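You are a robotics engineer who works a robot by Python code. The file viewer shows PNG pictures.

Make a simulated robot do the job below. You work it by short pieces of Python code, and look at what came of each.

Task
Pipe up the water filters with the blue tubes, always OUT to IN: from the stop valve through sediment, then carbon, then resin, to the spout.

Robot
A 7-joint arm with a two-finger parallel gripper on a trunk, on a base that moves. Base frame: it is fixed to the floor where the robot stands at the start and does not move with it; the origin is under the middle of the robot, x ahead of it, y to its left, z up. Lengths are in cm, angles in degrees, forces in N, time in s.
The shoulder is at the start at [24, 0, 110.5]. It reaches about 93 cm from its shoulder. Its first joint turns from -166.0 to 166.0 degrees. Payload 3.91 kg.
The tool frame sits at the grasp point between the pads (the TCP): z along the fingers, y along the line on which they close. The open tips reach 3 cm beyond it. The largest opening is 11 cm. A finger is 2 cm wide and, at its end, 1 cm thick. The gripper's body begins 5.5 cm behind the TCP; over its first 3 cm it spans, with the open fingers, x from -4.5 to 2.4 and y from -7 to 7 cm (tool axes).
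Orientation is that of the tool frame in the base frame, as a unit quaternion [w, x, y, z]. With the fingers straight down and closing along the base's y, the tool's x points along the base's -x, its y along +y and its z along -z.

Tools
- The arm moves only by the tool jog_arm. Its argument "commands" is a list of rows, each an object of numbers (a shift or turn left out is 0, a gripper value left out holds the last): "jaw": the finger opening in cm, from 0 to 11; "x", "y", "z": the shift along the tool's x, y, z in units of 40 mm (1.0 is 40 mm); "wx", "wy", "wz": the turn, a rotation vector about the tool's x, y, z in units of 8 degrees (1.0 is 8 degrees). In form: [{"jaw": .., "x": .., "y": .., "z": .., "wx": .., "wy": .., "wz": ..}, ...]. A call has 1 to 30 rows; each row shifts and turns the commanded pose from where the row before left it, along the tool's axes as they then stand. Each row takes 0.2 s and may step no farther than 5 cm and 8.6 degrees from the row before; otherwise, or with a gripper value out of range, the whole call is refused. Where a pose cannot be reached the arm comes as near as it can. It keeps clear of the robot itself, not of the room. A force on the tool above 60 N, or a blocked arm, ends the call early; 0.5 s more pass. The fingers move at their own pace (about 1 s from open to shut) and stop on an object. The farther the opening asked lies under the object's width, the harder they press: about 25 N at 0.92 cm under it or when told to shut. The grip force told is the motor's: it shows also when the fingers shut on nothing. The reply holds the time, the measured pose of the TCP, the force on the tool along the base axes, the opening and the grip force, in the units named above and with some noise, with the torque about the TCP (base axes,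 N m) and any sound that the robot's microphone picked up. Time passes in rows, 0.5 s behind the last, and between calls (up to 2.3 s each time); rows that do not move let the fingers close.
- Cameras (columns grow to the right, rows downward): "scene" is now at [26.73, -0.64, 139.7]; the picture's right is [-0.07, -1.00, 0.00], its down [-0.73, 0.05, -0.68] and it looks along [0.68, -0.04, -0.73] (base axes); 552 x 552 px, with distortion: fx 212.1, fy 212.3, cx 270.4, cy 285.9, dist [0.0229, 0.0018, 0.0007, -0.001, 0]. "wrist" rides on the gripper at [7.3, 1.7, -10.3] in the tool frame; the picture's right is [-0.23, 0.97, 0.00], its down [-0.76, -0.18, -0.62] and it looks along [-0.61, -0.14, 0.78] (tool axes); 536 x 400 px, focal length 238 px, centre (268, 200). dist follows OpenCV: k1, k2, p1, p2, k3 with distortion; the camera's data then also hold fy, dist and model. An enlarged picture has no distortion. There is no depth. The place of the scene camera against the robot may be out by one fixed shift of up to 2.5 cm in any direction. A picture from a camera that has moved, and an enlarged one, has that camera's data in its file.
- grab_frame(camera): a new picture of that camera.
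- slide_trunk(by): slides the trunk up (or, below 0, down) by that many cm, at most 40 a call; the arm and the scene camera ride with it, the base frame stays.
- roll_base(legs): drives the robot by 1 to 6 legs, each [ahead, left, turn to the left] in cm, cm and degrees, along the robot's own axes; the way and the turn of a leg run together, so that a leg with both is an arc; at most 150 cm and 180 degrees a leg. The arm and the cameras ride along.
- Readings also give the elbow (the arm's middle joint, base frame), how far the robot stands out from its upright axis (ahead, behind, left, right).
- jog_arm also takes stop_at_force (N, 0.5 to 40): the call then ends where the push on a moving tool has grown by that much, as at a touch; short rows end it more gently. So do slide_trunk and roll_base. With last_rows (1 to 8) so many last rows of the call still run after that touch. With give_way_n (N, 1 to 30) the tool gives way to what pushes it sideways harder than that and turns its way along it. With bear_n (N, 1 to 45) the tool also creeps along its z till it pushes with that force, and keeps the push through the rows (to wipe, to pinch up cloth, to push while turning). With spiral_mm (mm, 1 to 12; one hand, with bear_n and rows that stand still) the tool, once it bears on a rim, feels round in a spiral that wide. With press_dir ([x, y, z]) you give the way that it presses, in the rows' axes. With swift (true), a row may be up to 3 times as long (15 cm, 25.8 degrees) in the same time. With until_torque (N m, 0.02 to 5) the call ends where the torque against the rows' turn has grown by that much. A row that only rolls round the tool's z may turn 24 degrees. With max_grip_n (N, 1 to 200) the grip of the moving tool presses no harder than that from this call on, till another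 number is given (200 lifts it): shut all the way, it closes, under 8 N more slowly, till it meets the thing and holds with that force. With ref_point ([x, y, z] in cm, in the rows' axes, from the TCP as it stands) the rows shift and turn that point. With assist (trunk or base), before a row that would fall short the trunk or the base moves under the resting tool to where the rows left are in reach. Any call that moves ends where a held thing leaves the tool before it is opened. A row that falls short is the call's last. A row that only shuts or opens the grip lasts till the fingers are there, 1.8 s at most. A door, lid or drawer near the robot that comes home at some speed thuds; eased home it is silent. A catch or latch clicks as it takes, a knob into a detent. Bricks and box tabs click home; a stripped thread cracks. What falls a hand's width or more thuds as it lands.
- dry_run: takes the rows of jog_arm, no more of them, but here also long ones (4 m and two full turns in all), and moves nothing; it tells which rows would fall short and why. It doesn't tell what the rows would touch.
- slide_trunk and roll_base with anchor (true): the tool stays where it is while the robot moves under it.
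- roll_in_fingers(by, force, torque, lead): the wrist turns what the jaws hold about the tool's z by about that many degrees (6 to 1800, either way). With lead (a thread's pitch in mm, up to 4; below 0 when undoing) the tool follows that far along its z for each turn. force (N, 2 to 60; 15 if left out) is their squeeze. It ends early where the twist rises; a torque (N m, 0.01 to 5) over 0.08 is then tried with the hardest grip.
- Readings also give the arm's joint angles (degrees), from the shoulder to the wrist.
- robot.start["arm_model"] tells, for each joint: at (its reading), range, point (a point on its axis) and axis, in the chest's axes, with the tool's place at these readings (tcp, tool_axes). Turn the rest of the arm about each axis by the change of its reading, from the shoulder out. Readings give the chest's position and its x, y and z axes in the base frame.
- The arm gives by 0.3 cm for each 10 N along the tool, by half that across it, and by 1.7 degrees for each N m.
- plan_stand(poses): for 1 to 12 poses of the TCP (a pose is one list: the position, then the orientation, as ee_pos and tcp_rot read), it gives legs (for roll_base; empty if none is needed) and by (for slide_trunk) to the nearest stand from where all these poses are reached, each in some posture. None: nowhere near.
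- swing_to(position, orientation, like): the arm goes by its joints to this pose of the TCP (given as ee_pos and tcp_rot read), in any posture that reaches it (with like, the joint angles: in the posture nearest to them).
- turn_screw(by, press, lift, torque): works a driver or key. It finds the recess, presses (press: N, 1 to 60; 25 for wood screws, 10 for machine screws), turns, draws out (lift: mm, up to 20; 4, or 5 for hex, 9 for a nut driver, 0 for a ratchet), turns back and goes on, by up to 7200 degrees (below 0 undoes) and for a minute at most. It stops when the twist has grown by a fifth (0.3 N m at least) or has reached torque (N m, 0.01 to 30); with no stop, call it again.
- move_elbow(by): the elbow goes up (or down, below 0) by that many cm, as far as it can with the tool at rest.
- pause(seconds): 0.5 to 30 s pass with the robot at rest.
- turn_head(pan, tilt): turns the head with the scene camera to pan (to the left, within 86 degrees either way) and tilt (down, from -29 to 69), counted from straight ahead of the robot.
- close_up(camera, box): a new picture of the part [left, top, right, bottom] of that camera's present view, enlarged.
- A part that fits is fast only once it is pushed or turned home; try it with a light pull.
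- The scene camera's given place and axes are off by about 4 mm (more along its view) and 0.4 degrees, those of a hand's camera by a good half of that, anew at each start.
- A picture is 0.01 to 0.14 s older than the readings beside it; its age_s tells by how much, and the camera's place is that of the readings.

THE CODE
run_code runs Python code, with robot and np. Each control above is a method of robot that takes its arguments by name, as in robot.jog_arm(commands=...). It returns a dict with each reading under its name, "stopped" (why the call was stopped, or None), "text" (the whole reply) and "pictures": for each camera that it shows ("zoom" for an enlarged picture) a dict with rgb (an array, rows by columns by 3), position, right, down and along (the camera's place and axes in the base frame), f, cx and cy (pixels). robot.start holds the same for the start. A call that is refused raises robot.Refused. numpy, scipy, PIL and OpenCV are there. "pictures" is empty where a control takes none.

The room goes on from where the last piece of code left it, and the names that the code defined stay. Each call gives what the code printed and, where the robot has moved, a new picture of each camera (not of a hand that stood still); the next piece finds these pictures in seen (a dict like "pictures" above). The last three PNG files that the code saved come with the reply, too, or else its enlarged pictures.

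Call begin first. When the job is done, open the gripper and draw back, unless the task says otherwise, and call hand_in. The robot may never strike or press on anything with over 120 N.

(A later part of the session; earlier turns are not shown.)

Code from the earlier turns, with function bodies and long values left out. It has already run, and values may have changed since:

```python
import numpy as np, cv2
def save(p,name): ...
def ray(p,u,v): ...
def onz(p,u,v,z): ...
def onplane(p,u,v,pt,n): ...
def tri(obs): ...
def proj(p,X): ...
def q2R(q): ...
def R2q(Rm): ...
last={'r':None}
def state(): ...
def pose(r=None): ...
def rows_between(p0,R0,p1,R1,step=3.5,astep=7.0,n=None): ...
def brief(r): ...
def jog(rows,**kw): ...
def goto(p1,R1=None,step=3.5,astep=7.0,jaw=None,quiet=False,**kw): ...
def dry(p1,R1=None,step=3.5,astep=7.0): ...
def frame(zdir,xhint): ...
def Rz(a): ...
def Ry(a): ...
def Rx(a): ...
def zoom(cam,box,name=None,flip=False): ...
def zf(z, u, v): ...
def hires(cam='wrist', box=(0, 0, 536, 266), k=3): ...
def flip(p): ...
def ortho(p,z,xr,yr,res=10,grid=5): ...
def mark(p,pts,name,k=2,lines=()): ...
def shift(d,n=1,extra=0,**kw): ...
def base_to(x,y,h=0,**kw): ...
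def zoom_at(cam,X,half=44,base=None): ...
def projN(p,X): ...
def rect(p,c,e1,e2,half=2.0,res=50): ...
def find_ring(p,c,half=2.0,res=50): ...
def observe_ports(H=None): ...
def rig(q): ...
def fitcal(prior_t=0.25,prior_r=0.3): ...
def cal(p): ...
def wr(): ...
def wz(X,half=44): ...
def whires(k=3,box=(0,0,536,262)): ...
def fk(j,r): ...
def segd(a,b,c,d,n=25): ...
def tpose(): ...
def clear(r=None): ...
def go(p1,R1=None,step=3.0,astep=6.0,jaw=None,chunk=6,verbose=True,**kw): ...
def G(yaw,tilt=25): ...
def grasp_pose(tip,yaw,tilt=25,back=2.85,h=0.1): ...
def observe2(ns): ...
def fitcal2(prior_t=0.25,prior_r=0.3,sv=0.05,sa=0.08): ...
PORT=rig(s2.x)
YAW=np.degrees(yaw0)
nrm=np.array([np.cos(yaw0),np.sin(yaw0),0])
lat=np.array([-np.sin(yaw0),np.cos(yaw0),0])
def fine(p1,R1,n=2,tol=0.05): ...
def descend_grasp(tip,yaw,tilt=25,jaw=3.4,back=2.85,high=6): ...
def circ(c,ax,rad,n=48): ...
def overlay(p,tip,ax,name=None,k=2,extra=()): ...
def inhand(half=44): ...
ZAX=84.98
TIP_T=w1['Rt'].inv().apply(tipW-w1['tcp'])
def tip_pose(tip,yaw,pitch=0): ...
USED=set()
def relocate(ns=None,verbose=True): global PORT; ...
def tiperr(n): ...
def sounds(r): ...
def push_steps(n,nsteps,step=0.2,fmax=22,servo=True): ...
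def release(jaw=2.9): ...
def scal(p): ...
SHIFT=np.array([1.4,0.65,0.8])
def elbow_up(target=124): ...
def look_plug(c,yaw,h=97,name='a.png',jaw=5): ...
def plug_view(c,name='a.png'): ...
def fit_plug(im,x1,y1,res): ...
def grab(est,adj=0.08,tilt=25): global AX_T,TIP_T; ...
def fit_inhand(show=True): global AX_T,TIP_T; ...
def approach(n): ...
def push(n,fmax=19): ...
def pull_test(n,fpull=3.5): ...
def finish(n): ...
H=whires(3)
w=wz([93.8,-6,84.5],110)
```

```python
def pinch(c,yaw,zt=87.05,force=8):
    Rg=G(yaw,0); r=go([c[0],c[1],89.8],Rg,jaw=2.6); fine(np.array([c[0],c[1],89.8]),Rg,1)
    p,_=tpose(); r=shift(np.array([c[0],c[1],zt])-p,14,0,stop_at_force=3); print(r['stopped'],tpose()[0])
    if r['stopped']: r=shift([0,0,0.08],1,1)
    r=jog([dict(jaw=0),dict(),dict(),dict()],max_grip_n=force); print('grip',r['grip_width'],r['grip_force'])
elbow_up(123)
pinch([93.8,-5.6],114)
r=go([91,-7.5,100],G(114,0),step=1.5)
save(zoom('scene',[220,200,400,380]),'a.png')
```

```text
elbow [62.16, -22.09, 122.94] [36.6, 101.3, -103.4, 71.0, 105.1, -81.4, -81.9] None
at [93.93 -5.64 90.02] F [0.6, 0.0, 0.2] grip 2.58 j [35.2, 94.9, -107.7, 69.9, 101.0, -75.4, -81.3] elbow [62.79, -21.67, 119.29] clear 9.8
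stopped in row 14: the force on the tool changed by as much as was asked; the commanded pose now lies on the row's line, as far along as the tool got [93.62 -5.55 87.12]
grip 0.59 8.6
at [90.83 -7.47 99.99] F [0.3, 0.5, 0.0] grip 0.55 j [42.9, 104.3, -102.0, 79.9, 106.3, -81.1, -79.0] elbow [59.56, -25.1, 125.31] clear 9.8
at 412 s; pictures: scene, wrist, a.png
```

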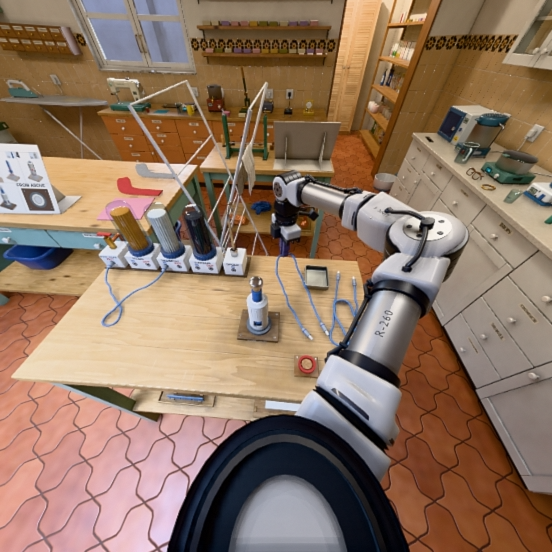

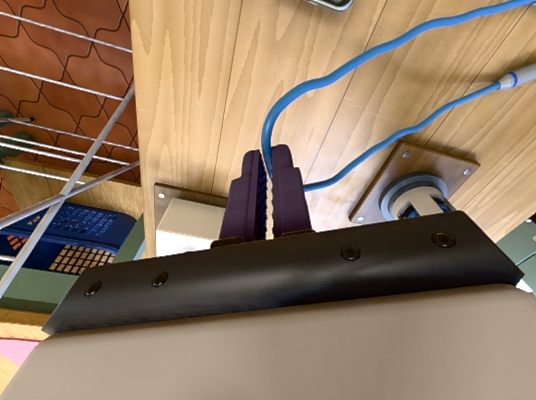

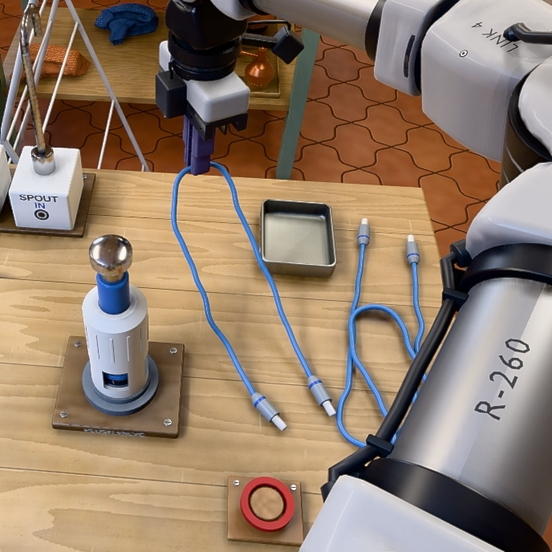

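```python
r=go([85,-11,112],G(114,0),step=1.5)
r=go([78,-15,124],G(114,0),step=1.5)
r=robot.pause(seconds=1.5); last['r']=r
save(zoom('scene',[220,170,430,380]),'a.png')
```

```text
at [ 85.05 -11.02 111.88] F [0.0, 0.0, 0.1] grip 0.52 j [54.6, 109.4, -86.6, 88.9, 109.3, -93.4, -78.2] elbow [54.12, -29.26, 129.08] clear 13.8
at [ 77.99 -15.06 124.11] F [-0.9, 0.3, -1.3] grip 0.52 j [66.3, 116.9, -73.4, 91.7, 118.2, -103.9, -80.9] elbow [47.3, -31.6, 134.2] clear 23.7
at 420 s; pictures: scene, wrist, a.png
```

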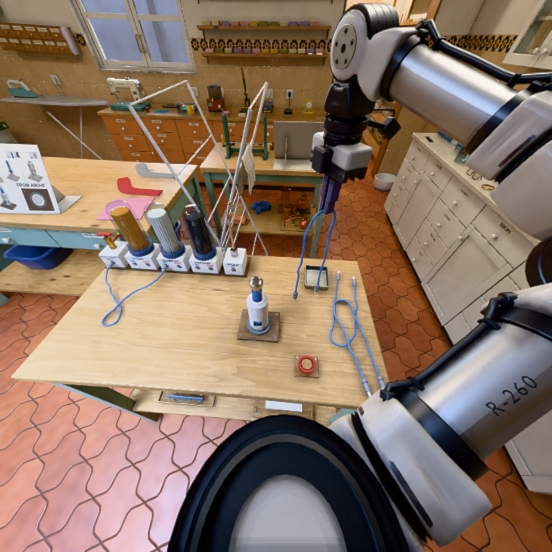

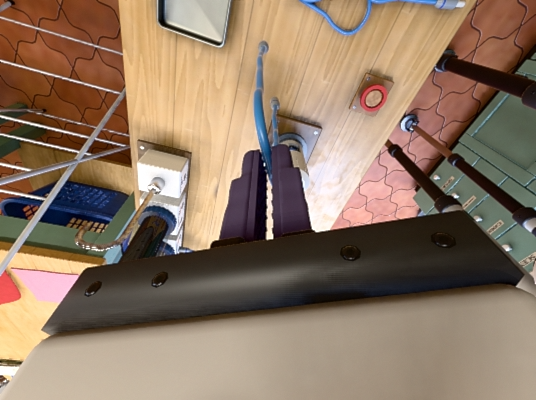

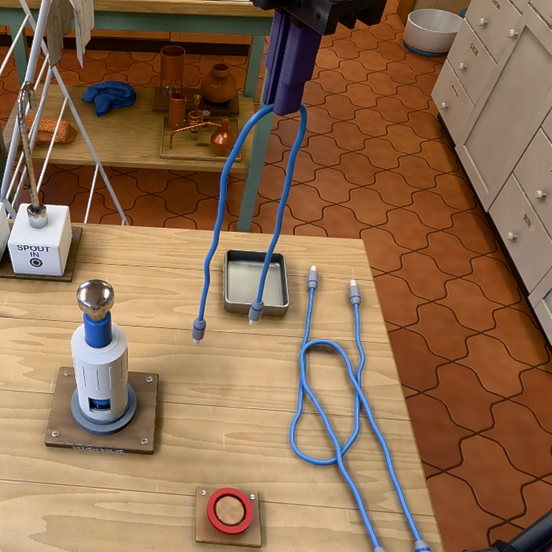

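```python
r=go([83.5,-13,124],G(100,0),step=1.5,astep=3)
base_to(7,14,0); r=state(); print(r['ee_pos'])
save(zoom('scene',[170,150,420,400]),'a.png')
base_to(7,36,0); r=robot.pause(seconds=2); last['r']=r; print(r['ee_pos'])
```

```text
at [ 83.52 -13.18 124.1 ] F [0.2, 1.1, -0.6] grip 0.52 j [55.6, 116.8, -78.2, 79.8, 115.3, -105.0, -69.2] elbow [52.31, -28.01, 133.77] clear 23.1
base [7.41, 14.1, -0.2] None
[83.46, 4.44, 124.09]
base [6.5, 36.18, 0.1] None
[82.86, 26.69, 124.15]
at 429 s; pictures: scene, wrist, a.png
```

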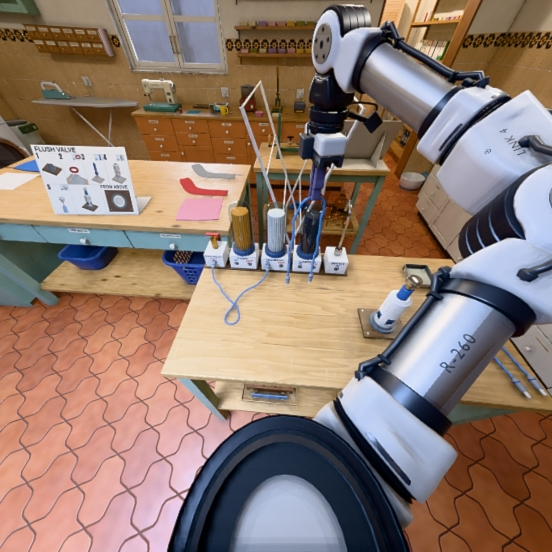

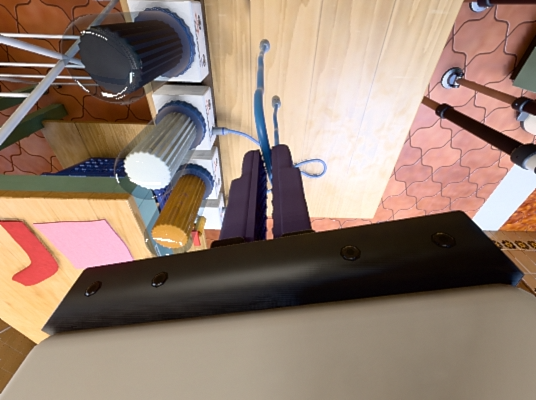

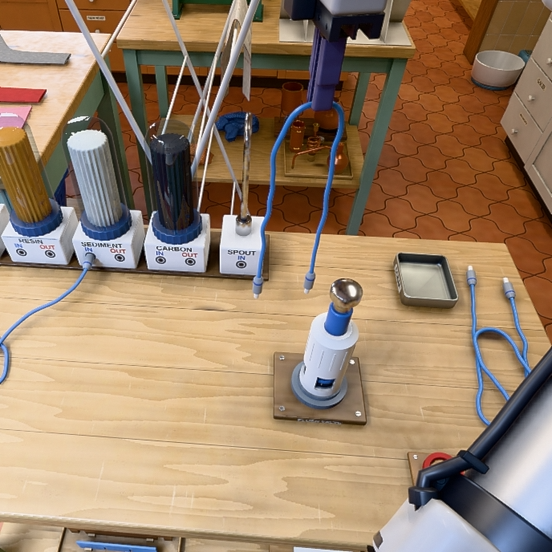

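```python
def lay(tips,head,L=31.0,back=1.5,yaw=None):
    d=np.array([np.cos(np.radians(head)),np.sin(np.radians(head)),0]); T=np.array([tips[0],tips[1],84.2]); Rg=G(head+90 if yaw is None else yaw,0)
    pts=[T+d*1.5+[0,0,L+5.5],T+d*1.0+[0,0,L+3.6]]
    for a in (12,28,45,62,78): pts.append(T-d*(L*np.sin(np.radians(a))+back*a/90)+[0,0,L*np.cos(np.radians(a))+3.0])
    pts.append(T-d*(L+back)+[0,0,3.6])
    return pts,Rg
pts,Rg=lay([87.5,28],12,back=0.5); print(np.array(pts))
dry(pts[-1],Rg)
for q in pts[:5]: r=go(q,Rg,step=1.5,verbose=False)
save(zoom('scene',[200,170,430,400]),'a.png')
```

```text
[[ 88.97  28.31 120.7 ]
 [ 88.48  28.21 118.8 ]
 [ 81.13  26.65 117.52]
 [ 73.11  24.94 114.57]
 [ 65.81  23.39 109.12]
 [ 60.39  22.24 101.75]
 [ 57.42  21.61  93.65]
 [ 56.69  21.45  87.8 ]]
every row is in reach
at 442 s; pictures: scene, wrist, a.png
```

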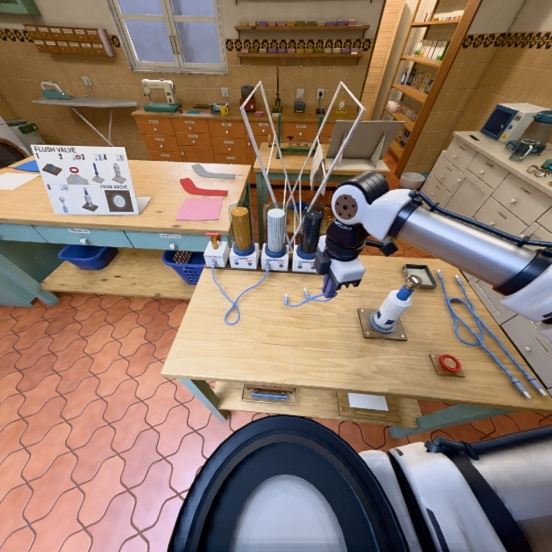

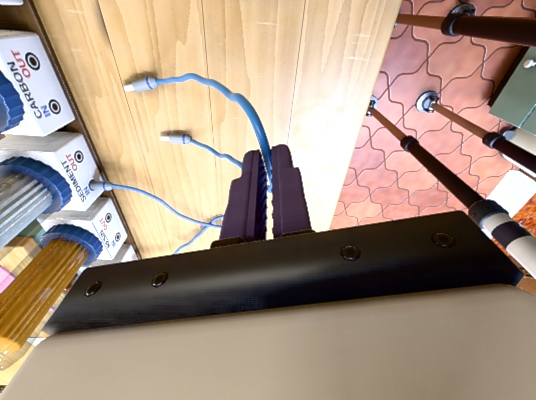

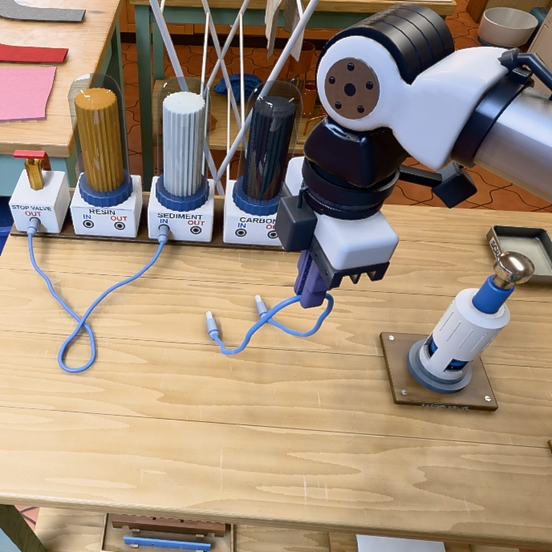

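```python
for q in pts[5:]: r=go(q,Rg,step=1.5,verbose=True)
r=jog([dict(jaw=2.4),dict(),dict()],max_grip_n=200)
p,Rr=tpose(); r=go(p+[0,0,7],Rr,step=1.5)
r=go([64,24,108],G(60,0),jaw=9)
r=go([72,27,110],G(10,0))
H=whires(2); save(ortho(H,ZAX,(62,98),(10,46),18,2),'a.png')
```

```text
at [ 60.43  22.49 101.69] F [0.2, 0.4, 0.0] grip 0.52 j [94.8, 99.9, -84.0, 136.9, 101.0, -86.7, -59.5] elbow [31.24, 0.53, 123.43] clear 12.3
at [57.19 21.59 93.74] F [-0.7, 0.4, -0.4] grip 0.58 j [99.1, 94.8, -97.3, 141.7, 87.2, -81.8, -59.3] elbow [28.59, 0.38, 119.69] clear 11.5
at [56.6  21.54 87.91] F [0.9, 0.0, 0.6] grip 0.59 j [98.9, 91.2, -107.6, 140.6, 76.9, -78.2, -58.9] elbow [28.74, 0.08, 116.71] clear 11.7
at [56.81 21.4  94.91] F [0.0, -0.7, 0.4] grip 2.38 j [100.3, 96.3, -95.4, 142.4, 89.4, -81.9, -60.0] elbow [27.93, 0.4, 120.48] clear 11.9
at [ 63.9   24.01 108.06] F [0.1, -0.4, 0.0] grip 8.98 j [88.8, 107.6, -77.7, 129.3, 111.4, -87.9, -17.9] elbow [35.06, 2.33, 128.37] clear 15.7
at [ 72.17  26.96 110.17] F [-0.2, 0.2, 0.3] grip 8.98 j [73.4, 107.5, -79.3, 115.3, 110.0, -91.8, 33.7] elbow [44.02, 4.75, 128.37] clear 16.2
at 455 s; pictures: scene, wrist, a.png
```

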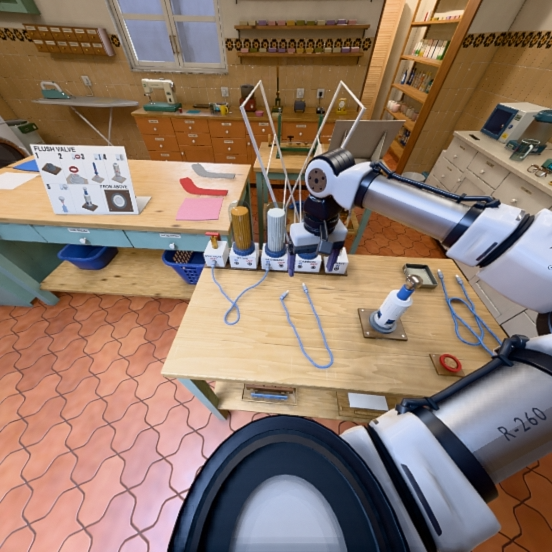

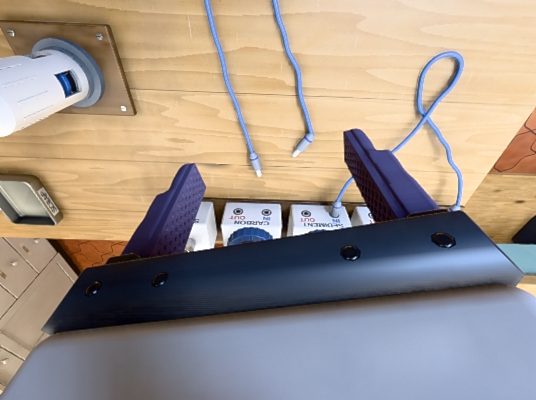

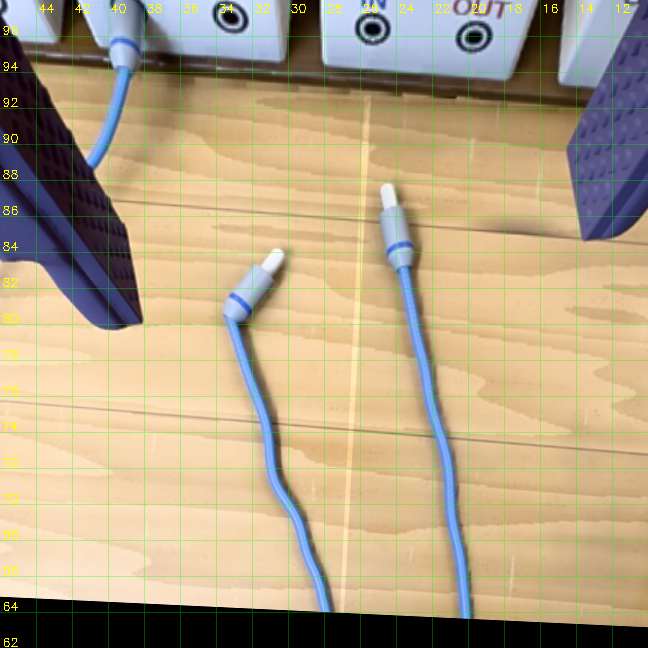

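```python
est=look_plug([82.3,32],-40)
```

```text
at [83.11 31.42 96.84] F [0.1, -0.6, 0.5] grip 4.95 j [53.7, 101.0, -99.0, 98.1, 100.0, -79.6, 83.1] elbow [54.91, 9.75, 122.92] clear 14.5
score 1.28
plug tip [84.12 30.48] yaw 321.9
at 457 s; pictures: scene, wrist, a.png
```

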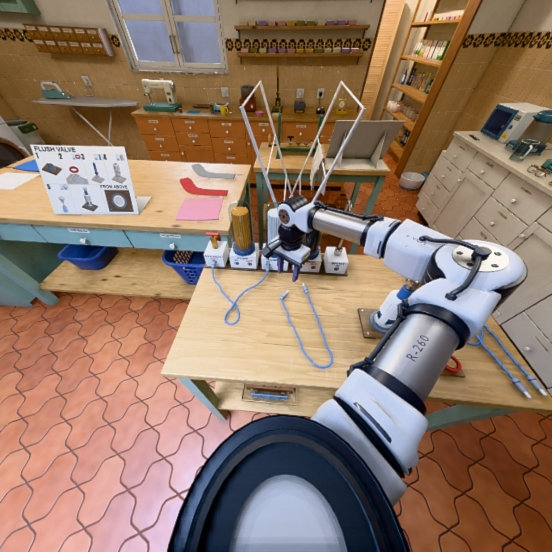

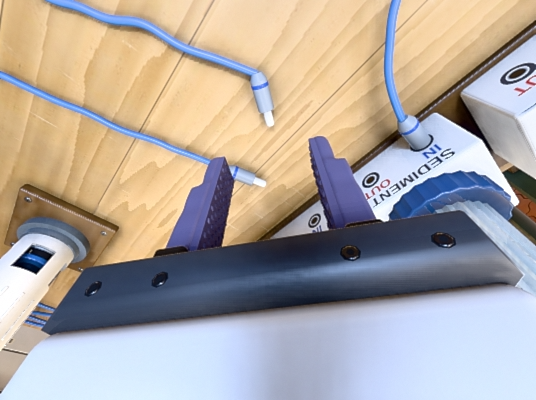

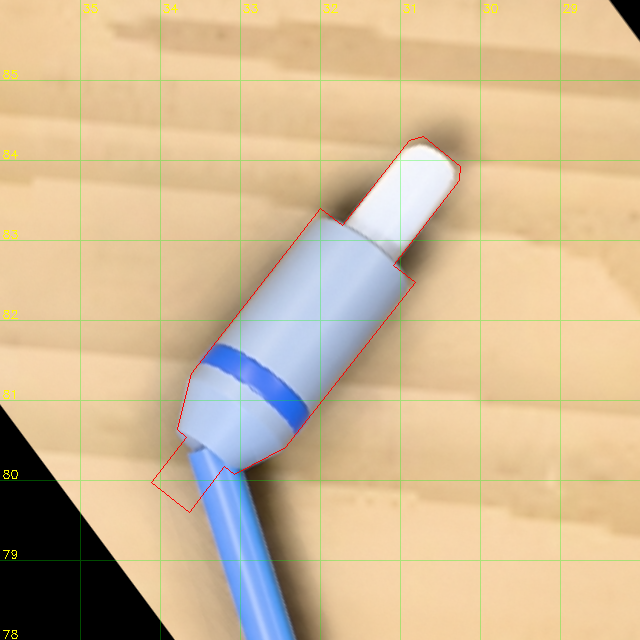

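```python
est=(est[0],est[1]-360)
grab(est,adj=0.2)
fit_inhand()
elbow_up(123)
approach('S_OUT')
```

```text
at [80.63 33.07 93.4 ] F [0.0, -0.1, -0.5] grip 3.38 j [52.1, 105.8, -108.1, 117.5, 70.8, -73.2, 108.4] elbow [54.93, 10.74, 125.88] clear 17.3
touch [80.69 33.09 87.13] planned [80.72 33.15 87.3 ]
grip 1.3 25.5 [0.16, -0.01, 0.09]
tip in hand by plan [-2.81  0.04  3.75]
at [80.55 33.16 92.33] F [-0.3, 0.1, -0.9] grip 1.3 j [51.4, 104.8, -109.2, 117.2, 69.3, -73.1, 109.6] elbow [55.36, 10.99, 124.88] clear 16.8
inhand axial,up,pitch,y [-0.01 -0.12  0.24  0.01] score 37.9 TIP_T [-2.81  0.02  3.89]
elbow [55.36, 10.99, 124.88] [51.4, 104.8, -109.2, 117.2, 69.3, -73.1, 109.6] None
at [87.08 33.29 91.57] F [-0.1, 0.5, 0.3] grip 1.3 j [52.7, 102.8, -110.2, 108.0, 70.9, -55.8, 69.3] elbow [54.7, 10.03, 123.54] clear 14.5
rings ['R_OUT', 'C_IN', 'C_OUT', 'SP_IN'] shift [-0.11 -0.   -0.05] res 0.01593598536864782
inhand axial,up,pitch,y [ 0.02 -0.14  0.14  0.01] score 31.6 TIP_T [-2.83  0.02  3.92]
rings ['R_OUT', 'C_IN', 'C_OUT', 'SP_IN'] shift [-0.04  0.06  0.04] res 0.024389462859266686
err [-0.49  0.01 -0.15] [ 0.42 -0.04]
err [-0.5   0.02  0.01] [ 0.36 -0.04]
at 475 s; pictures: scene, wrist, b.png, a.png
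```

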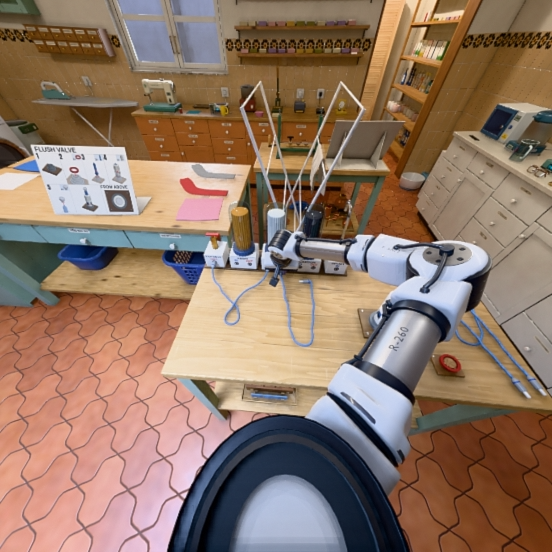

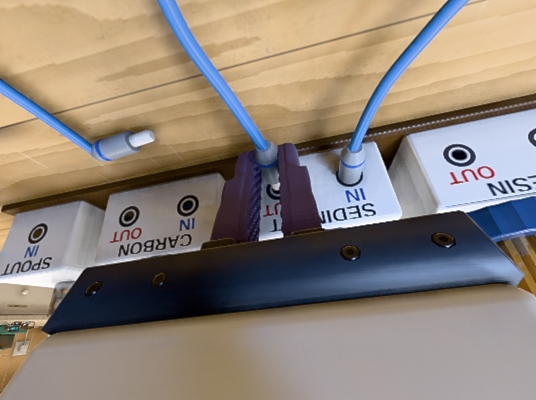

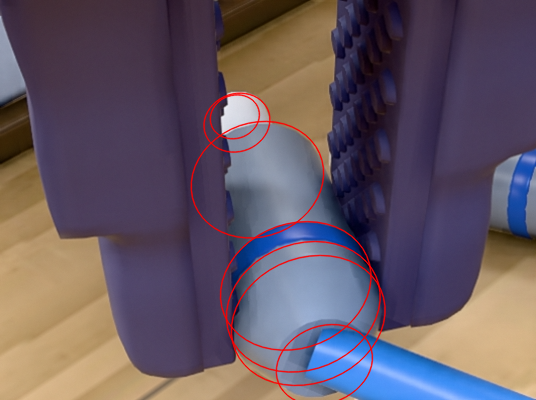

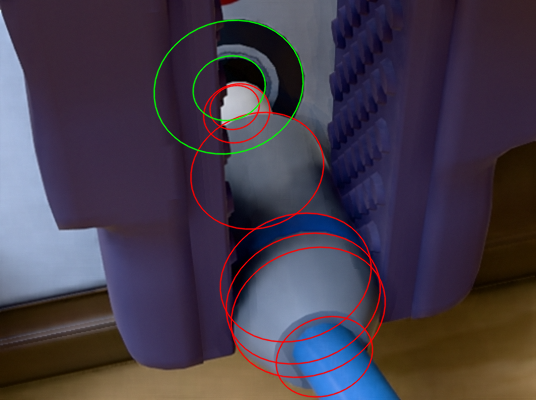

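```python
finish('S_OUT')
```

```text
-0.47:-0,-0,-0 | -0.19:-0,-0,-0 | -0.07:0,-0,-0 | 0.16:-1,0,-1 | 0.13:-3,1,-0 | 0.13:-3,2,-0 | 0.25:-5,0,0 | 0.51:-3,0,-1 | 0.58:-3,0,-1 | 0.68:-6,-0,-1 | 0.81:-8,1,1 | 0.94:-9,-0,-0 | 0.91:-11,-1,-1 | 1.22:-9,-1,-1['heard: snap'] | 1.34:-9,-1,-1 | 1.34:-13,-1,1 | 1.26:-18,-2,1 | 1.23:-20,-1,-0
final [1.23 0.22 0.04] snap True
at 491 s; pictures: scene, wrist, a.png
```

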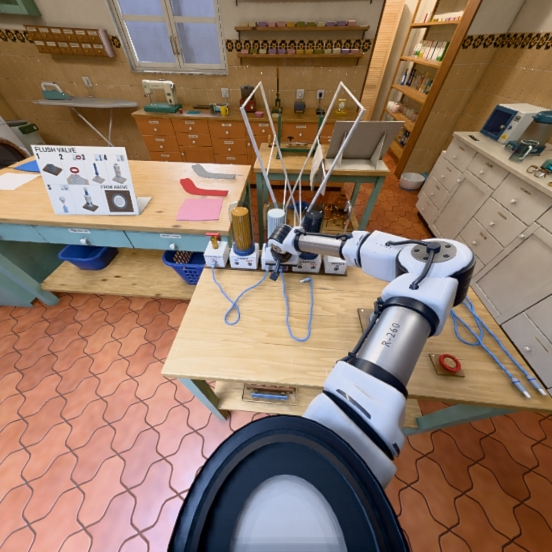

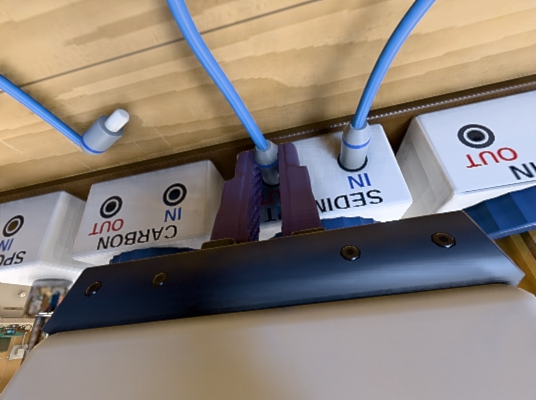

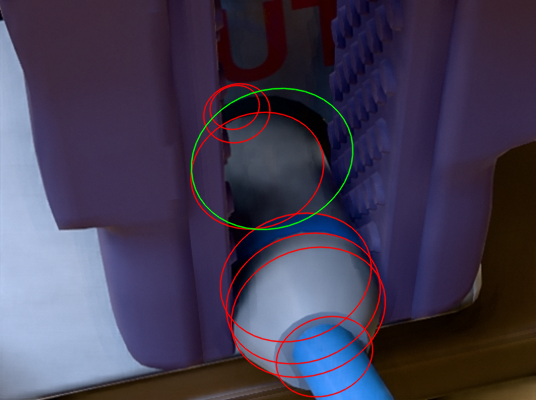

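```python
def finish(n,skip_push=False):
    ok=skip_push or push(n) 
    if ok and pull_test(n):
        USED.add(n); release()
        p,Rr=tpose(); r=go(p+[-7,0,8],Rr)
        z=wz(PORT[n],60); save(flip(z),'a.png')
    else:
        z,tip,ax=inhand(44); overlay(flip(z),tip,ax,'a.png',k=1,extra=[circ(PORT[n],nrm,0.93)])
finish('S_OUT',True)
r=go([80,24,103],G(0,0),jaw=9)
H=whires(2); save(ortho(H,ZAX,(70,98),(10,40),22,2),'b.png')
```

```text
pull 1.29:-15.4 | 1.30:-12.1 | 1.26:-5.0 | 1.42:-3.0 | 1.42:-0.6 | 1.31:2.4 | 1.35:4.7  rest [-0.33, 0.13, -2.21] ok True
open 2.9 [0.04, 0.12, -1.12]
None
at [ 82.29  33.08 102.37] F [1.0, 0.2, 0.4] grip 2.9 j [62.7, 107.1, -94.3, 118.3, 80.0, -66.0, 65.6] elbow [49.77, 7.12, 127.4] clear 19.2
at [ 80.07  23.99 103.06] F [-0.4, 0.4, -0.7] grip 8.99 j [65.1, 105.7, -93.4, 101.1, 104.8, -83.7, 35.1] elbow [48.66, 6.34, 126.54] clear 12.8
at 505 s; pictures: scene, wrist, a.png, b.png
```

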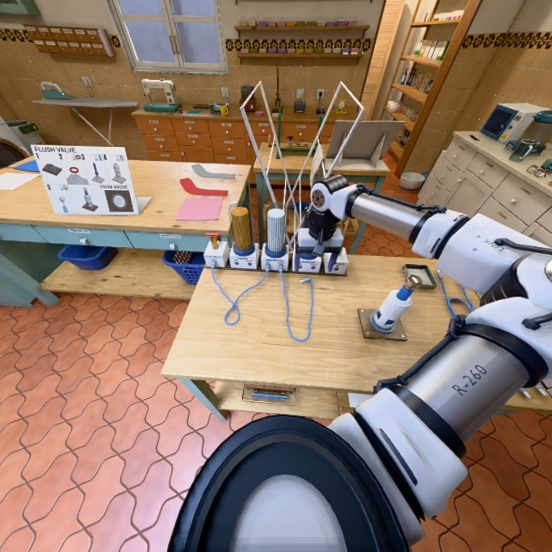

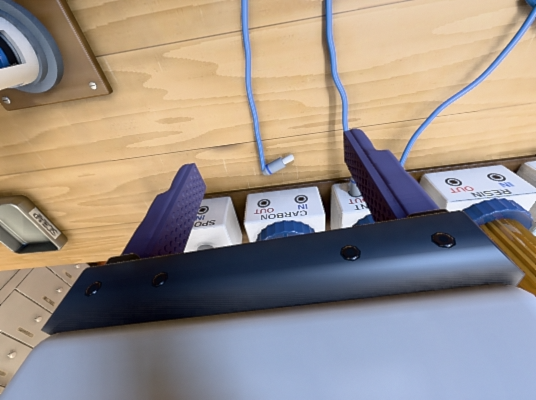

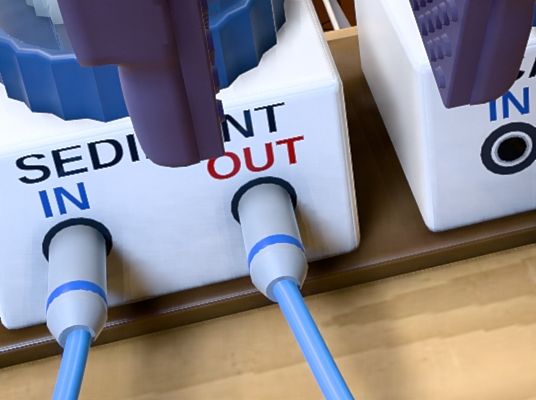

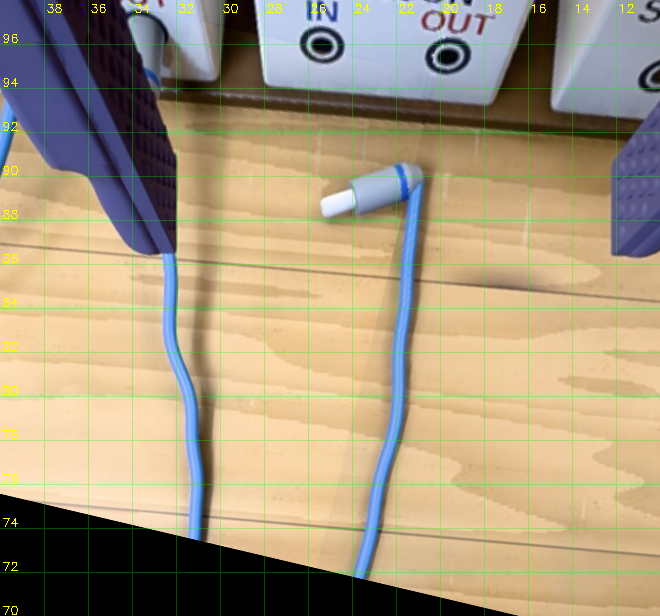

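```python
r=go([82,21.8,95],G(-3,0),jaw=2.6)
pinch([82,21.8],-3,zt=87.15)
p,Rr=tpose(); r=go(p+[-1,0,0.5],Rr,step=0.5,verbose=False)
r=go([71,21,87.7],G(0,0),step=0.8)
r=jog([dict(jaw=2.4),dict(),dict()],max_grip_n=200)
p,Rr=tpose(); r=go(p+[0,0,7],Rr,step=1.5)
r=go([78,22,100],G(0,0),jaw=7)
H=whires(2); save(ortho(H,ZAX,(70,98),(10,40),22,2),'b.png')
```

```text
at [82.03 21.86 94.97] F [0.7, 1.8, 0.1] grip 2.57 j [62.8, 99.4, -100.5, 96.6, 98.0, -78.7, 35.0] elbow [49.92, 6.24, 122.39] clear 10.5
at [81.88 21.91 89.95] F [0.0, 0.3, 0.9] grip 2.57 j [62.4, 95.3, -104.4, 96.0, 94.0, -75.1, 35.8] elbow [50.51, 5.82, 119.42] clear 7.9
None [82.17 21.88 87.19]
grip 0.57 8.4
at [71.01 21.05 87.84] F [0.6, -0.4, 0.0] grip 0.57 j [76.4, 97.2, -108.3, 116.6, 88.4, -70.5, 39.0] elbow [42.56, 2.29, 120.6] clear 6.2
at [71.05 21.03 94.77] F [0.2, 0.0, -0.4] grip 2.38 j [78.4, 102.5, -100.4, 118.2, 96.4, -75.1, 37.5] elbow [41.64, 2.6, 124.39] clear 6.2
at [ 78.04  22.02 100.28] F [-0.1, -0.1, 0.0] grip 6.97 j [68.8, 105.1, -96.2, 104.9, 102.9, -80.7, 34.3] elbow [46.59, 4.87, 125.91] clear 9.6
at 522 s; pictures: scene, wrist, b.png
```

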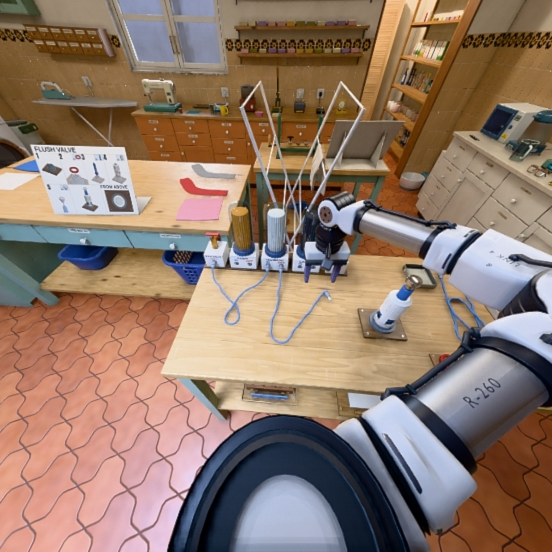

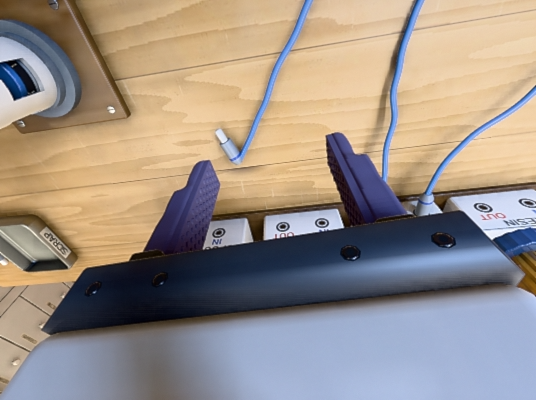

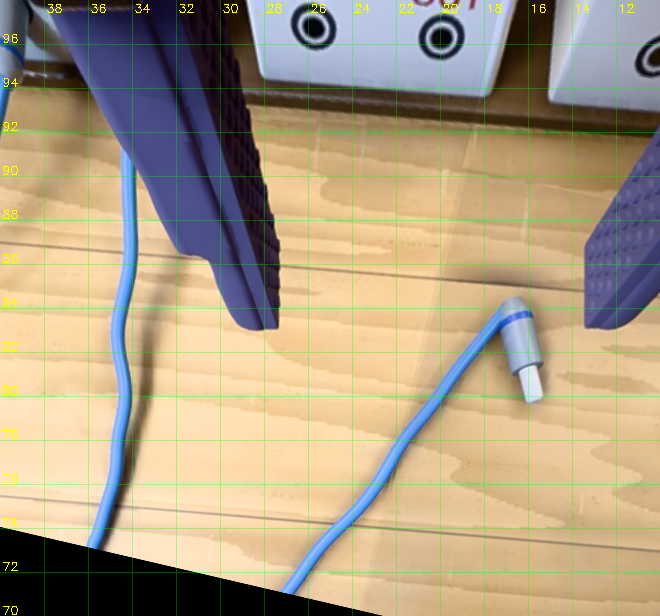

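```python
r=go([83,16.5,97],G(13,0),jaw=5)
est=plug_view([82,16.2])
```

```text
at [82.83 16.33 97.07] F [-0.1, 0.7, 0.2] grip 4.95 j [65.6, 99.8, -99.0, 90.3, 100.3, -81.0, 10.2] elbow [48.73, 5.34, 122.16] clear 9.1
score 0.49
plug tip [80.89 14.47] yaw 229.7
at 523 s; pictures: scene, wrist, a.png
```

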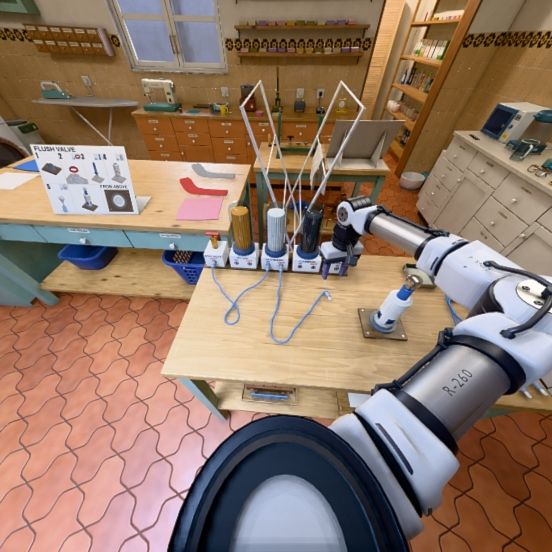

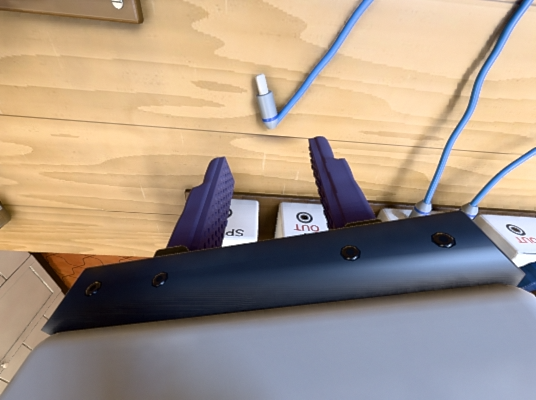

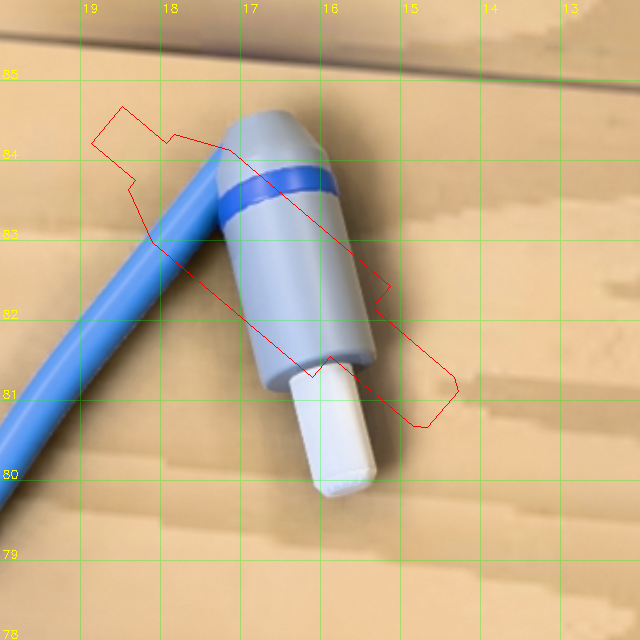

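```python
def dv(a): return np.array([np.cos(np.radians(a)),np.sin(np.radians(a)),0])
J=np.array([84.55,16.8,0]); c=J+dv(193.5)*3.2+np.array([0,-0.1,0]); Rg=G(13.5,0)
r=go([c[0],c[1],89.8],Rg,jaw=2.3); fine(np.array([c[0],c[1],89.8]),Rg,2)
p,_=tpose(); r=shift(np.array([c[0],c[1],87.25])-p,14,0,stop_at_force=3); print(r['stopped'],tpose()[0])
r=jog([dict(jaw=0),dict(),dict(),dict()],max_grip_n=12); print('grip',r['grip_width'],r['grip_force'])
save(flip(wz([82,16.2,85],70)),'a.png')
```

```text
at [81.43 15.94 89.7 ] F [0.2, 0.3, -0.2] grip 2.24 j [66.9, 94.9, -104.3, 92.9, 94.0, -75.3, 11.6] elbow [47.87, 4.31, 118.9] clear 4.7
None [81.31 16.   87.28]
grip 1.32 11.2
at 531 s; pictures: scene, wrist, a.png
```

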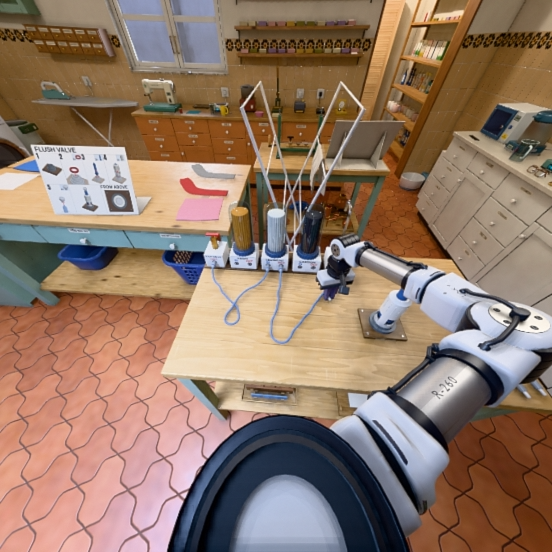

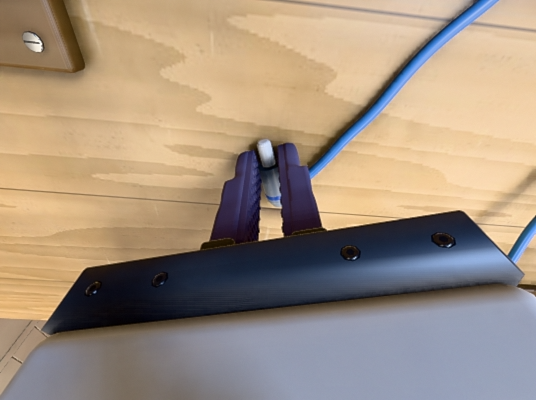

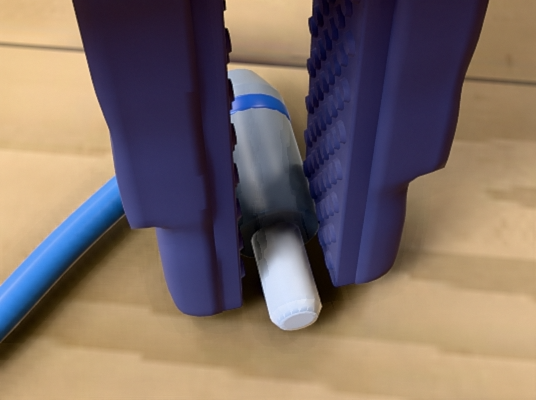

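```python
elbow_up(124); print(clear())
for k,h in enumerate(np.linspace(193.5,290,5)[1:]):
    Jk=J+np.array([-0.2,0.1,0])*(k+1); c=Jk+dv(h)*3.2
    r=go([c[0],c[1],87.45],G(h-180,0),step=1,astep=4,stop_at_force=5,verbose=False); print(r['ee_pos'],r['stopped'],clear())
    if r['stopped']: break
else:
    r=shift([0,0,-0.2],1,2); r=jog([dict(jaw=2.8),dict(),dict()],max_grip_n=200)
    p,Rr=tpose(); r=go(p+[-1,0,8],Rr,step=1.5)
    r=go([80,20,100],G(20,0)); est=look_plug([84.6,15],-70)
```

```text
elbow [50.43, 6.59, 124.4] [61.4, 104.6, -119.3, 92.0, 105.4, -61.3, 9.5] None
{'upper': np.float64(18.2), 'fore': np.float64(5.5), 'wrist': np.float64(10.4), 'cam': np.float64(8.3), 'rail': np.float64(8.7)}
[81.92, 14.75, 87.55] None {'upper': np.float64(17.6), 'fore': np.float64(4.7), 'wrist': np.float64(9.9), 'cam': np.float64(4.1), 'rail': np.float64(11.4)}
[82.76, 14.16, 87.49] None {'upper': np.float64(16.6), 'fore': np.float64(4.0), 'wrist': np.float64(10.0), 'cam': np.float64(2.8), 'rail': np.float64(11.4)}
[83.75, 13.9, 87.5] None {'upper': np.float64(15.8), 'fore': np.float64(3.8), 'wrist': np.float64(10.4), 'cam': np.float64(5.2), 'rail': np.float64(8.7)}
[85.04, 14.28, 87.4] None {'upper': np.float64(14.8), 'fore': np.float64(3.9), 'wrist': np.float64(11.5), 'cam': np.float64(9.9), 'rail': np.float64(7.1)}
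at [83.78 14.22 95.21] F [-1.0, -0.8, -0.1] grip 2.82 j [63.3, 103.6, -107.0, 86.0, 105.4, -74.5, -91.3] elbow [49.64, 6.3, 124.46] clear 6.4
at [ 80.04  20.08 100.12] F [0.6, 0.2, 0.7] grip 2.82 j [66.9, 109.0, -101.3, 99.8, 107.0, -76.1, 9.0] elbow [47.85, 5.82, 128.01] clear 11.3
at [85.1  14.08 97.09] F [0.1, -0.8, 0.3] grip 5.0 j [59.9, 109.7, -112.9, 82.8, 113.8, -71.5, 85.3] elbow [51.06, 8.24, 128.21] clear 5.9
score 1.24
plug tip [85.55 12.57] yaw 288.6
at 554 s; pictures: scene, wrist, a.png
```

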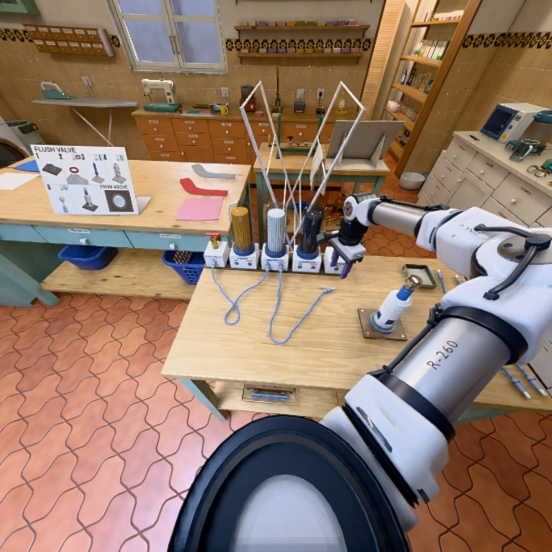

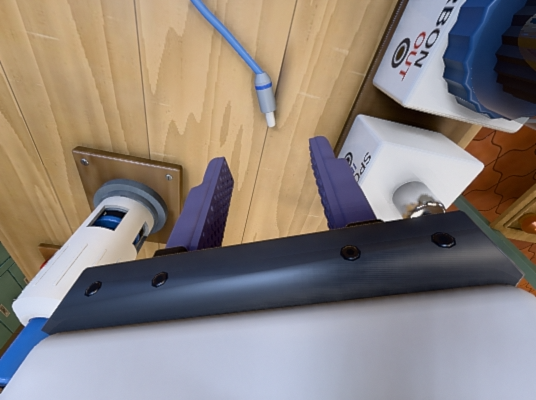

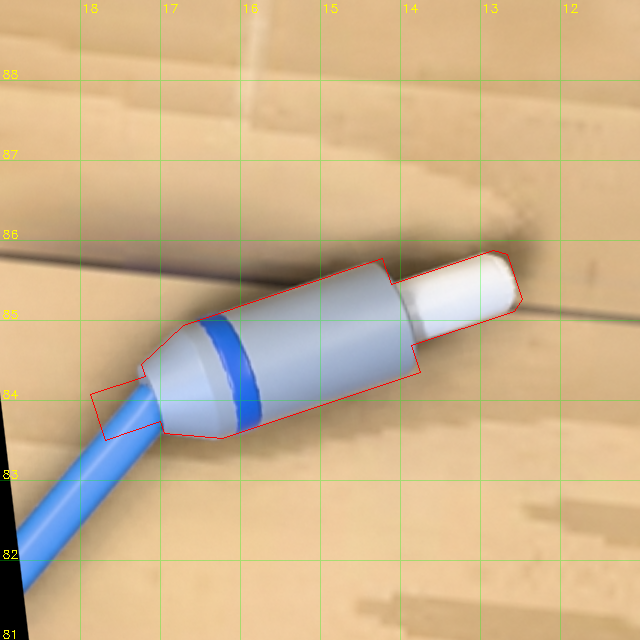

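```python
BODY=np.array([[sx,sy,sz] for sx in (-2.6,2.6) for sy in (-7.2,7.2) for sz in (-5.5,-11)]+[[-4.6,sy,sz] for sy in (-2.2,2.2) for sz in (-5.5,-10)]+[[10.5,sy,-10] for sy in (-1,4.4)])
def rig_gap(p,Rr): return round(float(-(((p+Rr.apply(BODY))-PORT['S_IN'])@nrm).max()),1)
est=(est[0],est[1]-360)
print('gap',rig_gap(*grasp_pose(est[0],est[1])),'at insertion',rig_gap(*tip_pose(PORT['C_IN']+nrm*1.5,YAW)))
r=go([82,18,99],G(est[1],12))
grab(est,adj=0.1)
fit_inhand()
r=go(*tip_pose([86,22,91],-35),step=2,astep=4)
approach('C_IN')
```

```text
gap 2.4 at insertion 0.9
at [81.94 17.96 98.94] F [0.1, -0.6, 1.2] grip 5.0 j [63.4, 111.5, -106.0, 99.8, 97.2, -74.3, 105.3] elbow [49.11, 7.45, 129.31] clear 8.9
at [84.19 16.75 93.25] F [-0.7, 0.3, -0.2] grip 3.38 j [57.6, 106.3, -112.5, 99.2, 79.0, -75.3, 115.2] elbow [52.56, 8.59, 125.74] clear 9.8
touch [84.16 16.63 87.24] planned [84.2  16.56 87.3 ]
grip 1.3 24.8 [-0.09, 0.04, 0.09]
tip in hand by plan [-2.81 -0.13  3.92]
at [84.29 16.67 92.49] F [-0.5, -0.7, 0.4] grip 1.3 j [57.5, 104.7, -112.4, 98.6, 77.7, -75.6, 115.2] elbow [52.62, 8.19, 124.85] clear 9.8
inhand axial,up,pitch,y [-0.47 -0.09  1.85  0.05] score 37.4 TIP_T [-2.37  0.06  3.74]
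at [82.92 24.   93.13] F [0.8, 0.2, 0.0] grip 1.3 j [60.9, 107.4, -110.8, 113.7, 68.8, -64.1, 96.4] elbow [50.62, 7.45, 126.56] clear 12.7
at [86.74 25.86 91.53] F [0.0, -1.0, -0.2] grip 1.3 j [60.5, 104.7, -112.4, 107.6, 72.3, -49.1, 62.0] elbow [50.69, 7.39, 124.72] clear 12.2
rings ['SP_IN'] shift [ 0.13  0.07 -0.16] res 0.006050361365581125
inhand axial,up,pitch,y [-0.65 -0.03 -0.65  0.05] score 33.9 TIP_T [-2.28  0.07  3.49]
rings ['C_OUT', 'SP_IN'] shift [-0.01 -0.05 -0.07] res 0.011257340156259232
err [-0.55 -0.07 -0.07] [ 0.02 -0.04]
err [-0.49  0.01 -0.1 ] [-0.1  -0.17]
err [-0.55  0.05  0.03] [ 0.06 -0.06]
at 575 s; pictures: scene, wrist, b.png, a.png
```

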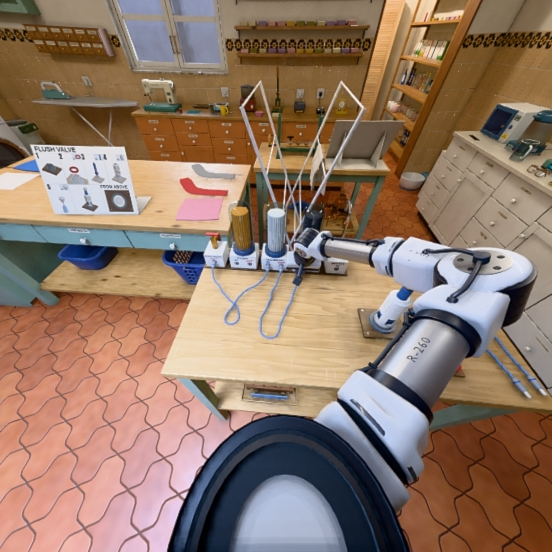

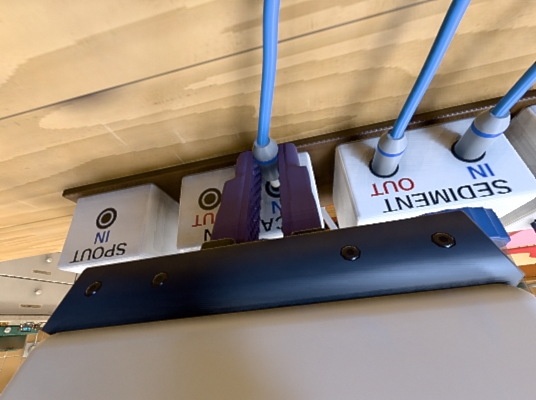

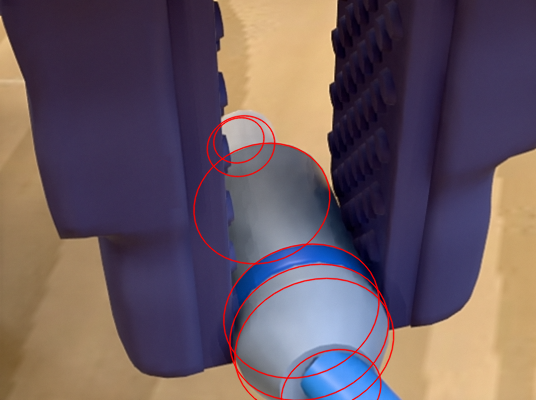

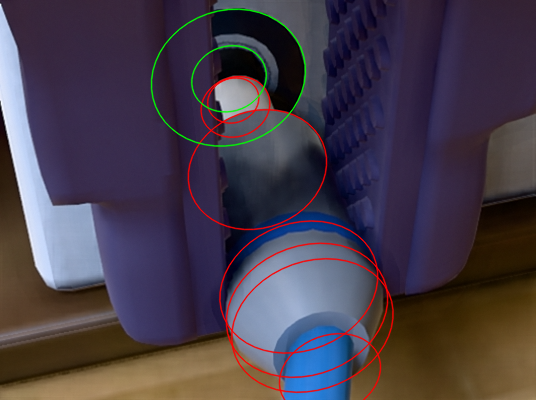

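```python
r=go(*tip_pose(PORT['C_IN']-nrm*4,YAW),step=1,verbose=False)
r=go(*tip_pose([82,22,93],-60),step=2,astep=4)
b=wr(); tip=b['tcp']+b['Rt'].apply(TIP_T)
zs=scal(zoom_at('scene',tip-SHIFT,30)); save(zs,'a.png')
zw,tip,ax=inhand(44); save(cv2.resize(flip(zw)['rgb'],None,fx=2,fy=2,interpolation=cv2.INTER_CUBIC),'b.png')
```

```text
at [80.22 25.19 95.14] F [0.5, -0.7, 1.0] grip 1.3 j [58.2, 107.1, -106.7, 113.7, 76.4, -78.6, 117.8] elbow [52.21, 8.56, 126.69] clear 15.6
at 580 s; pictures: scene, wrist, a.png, b.png
```

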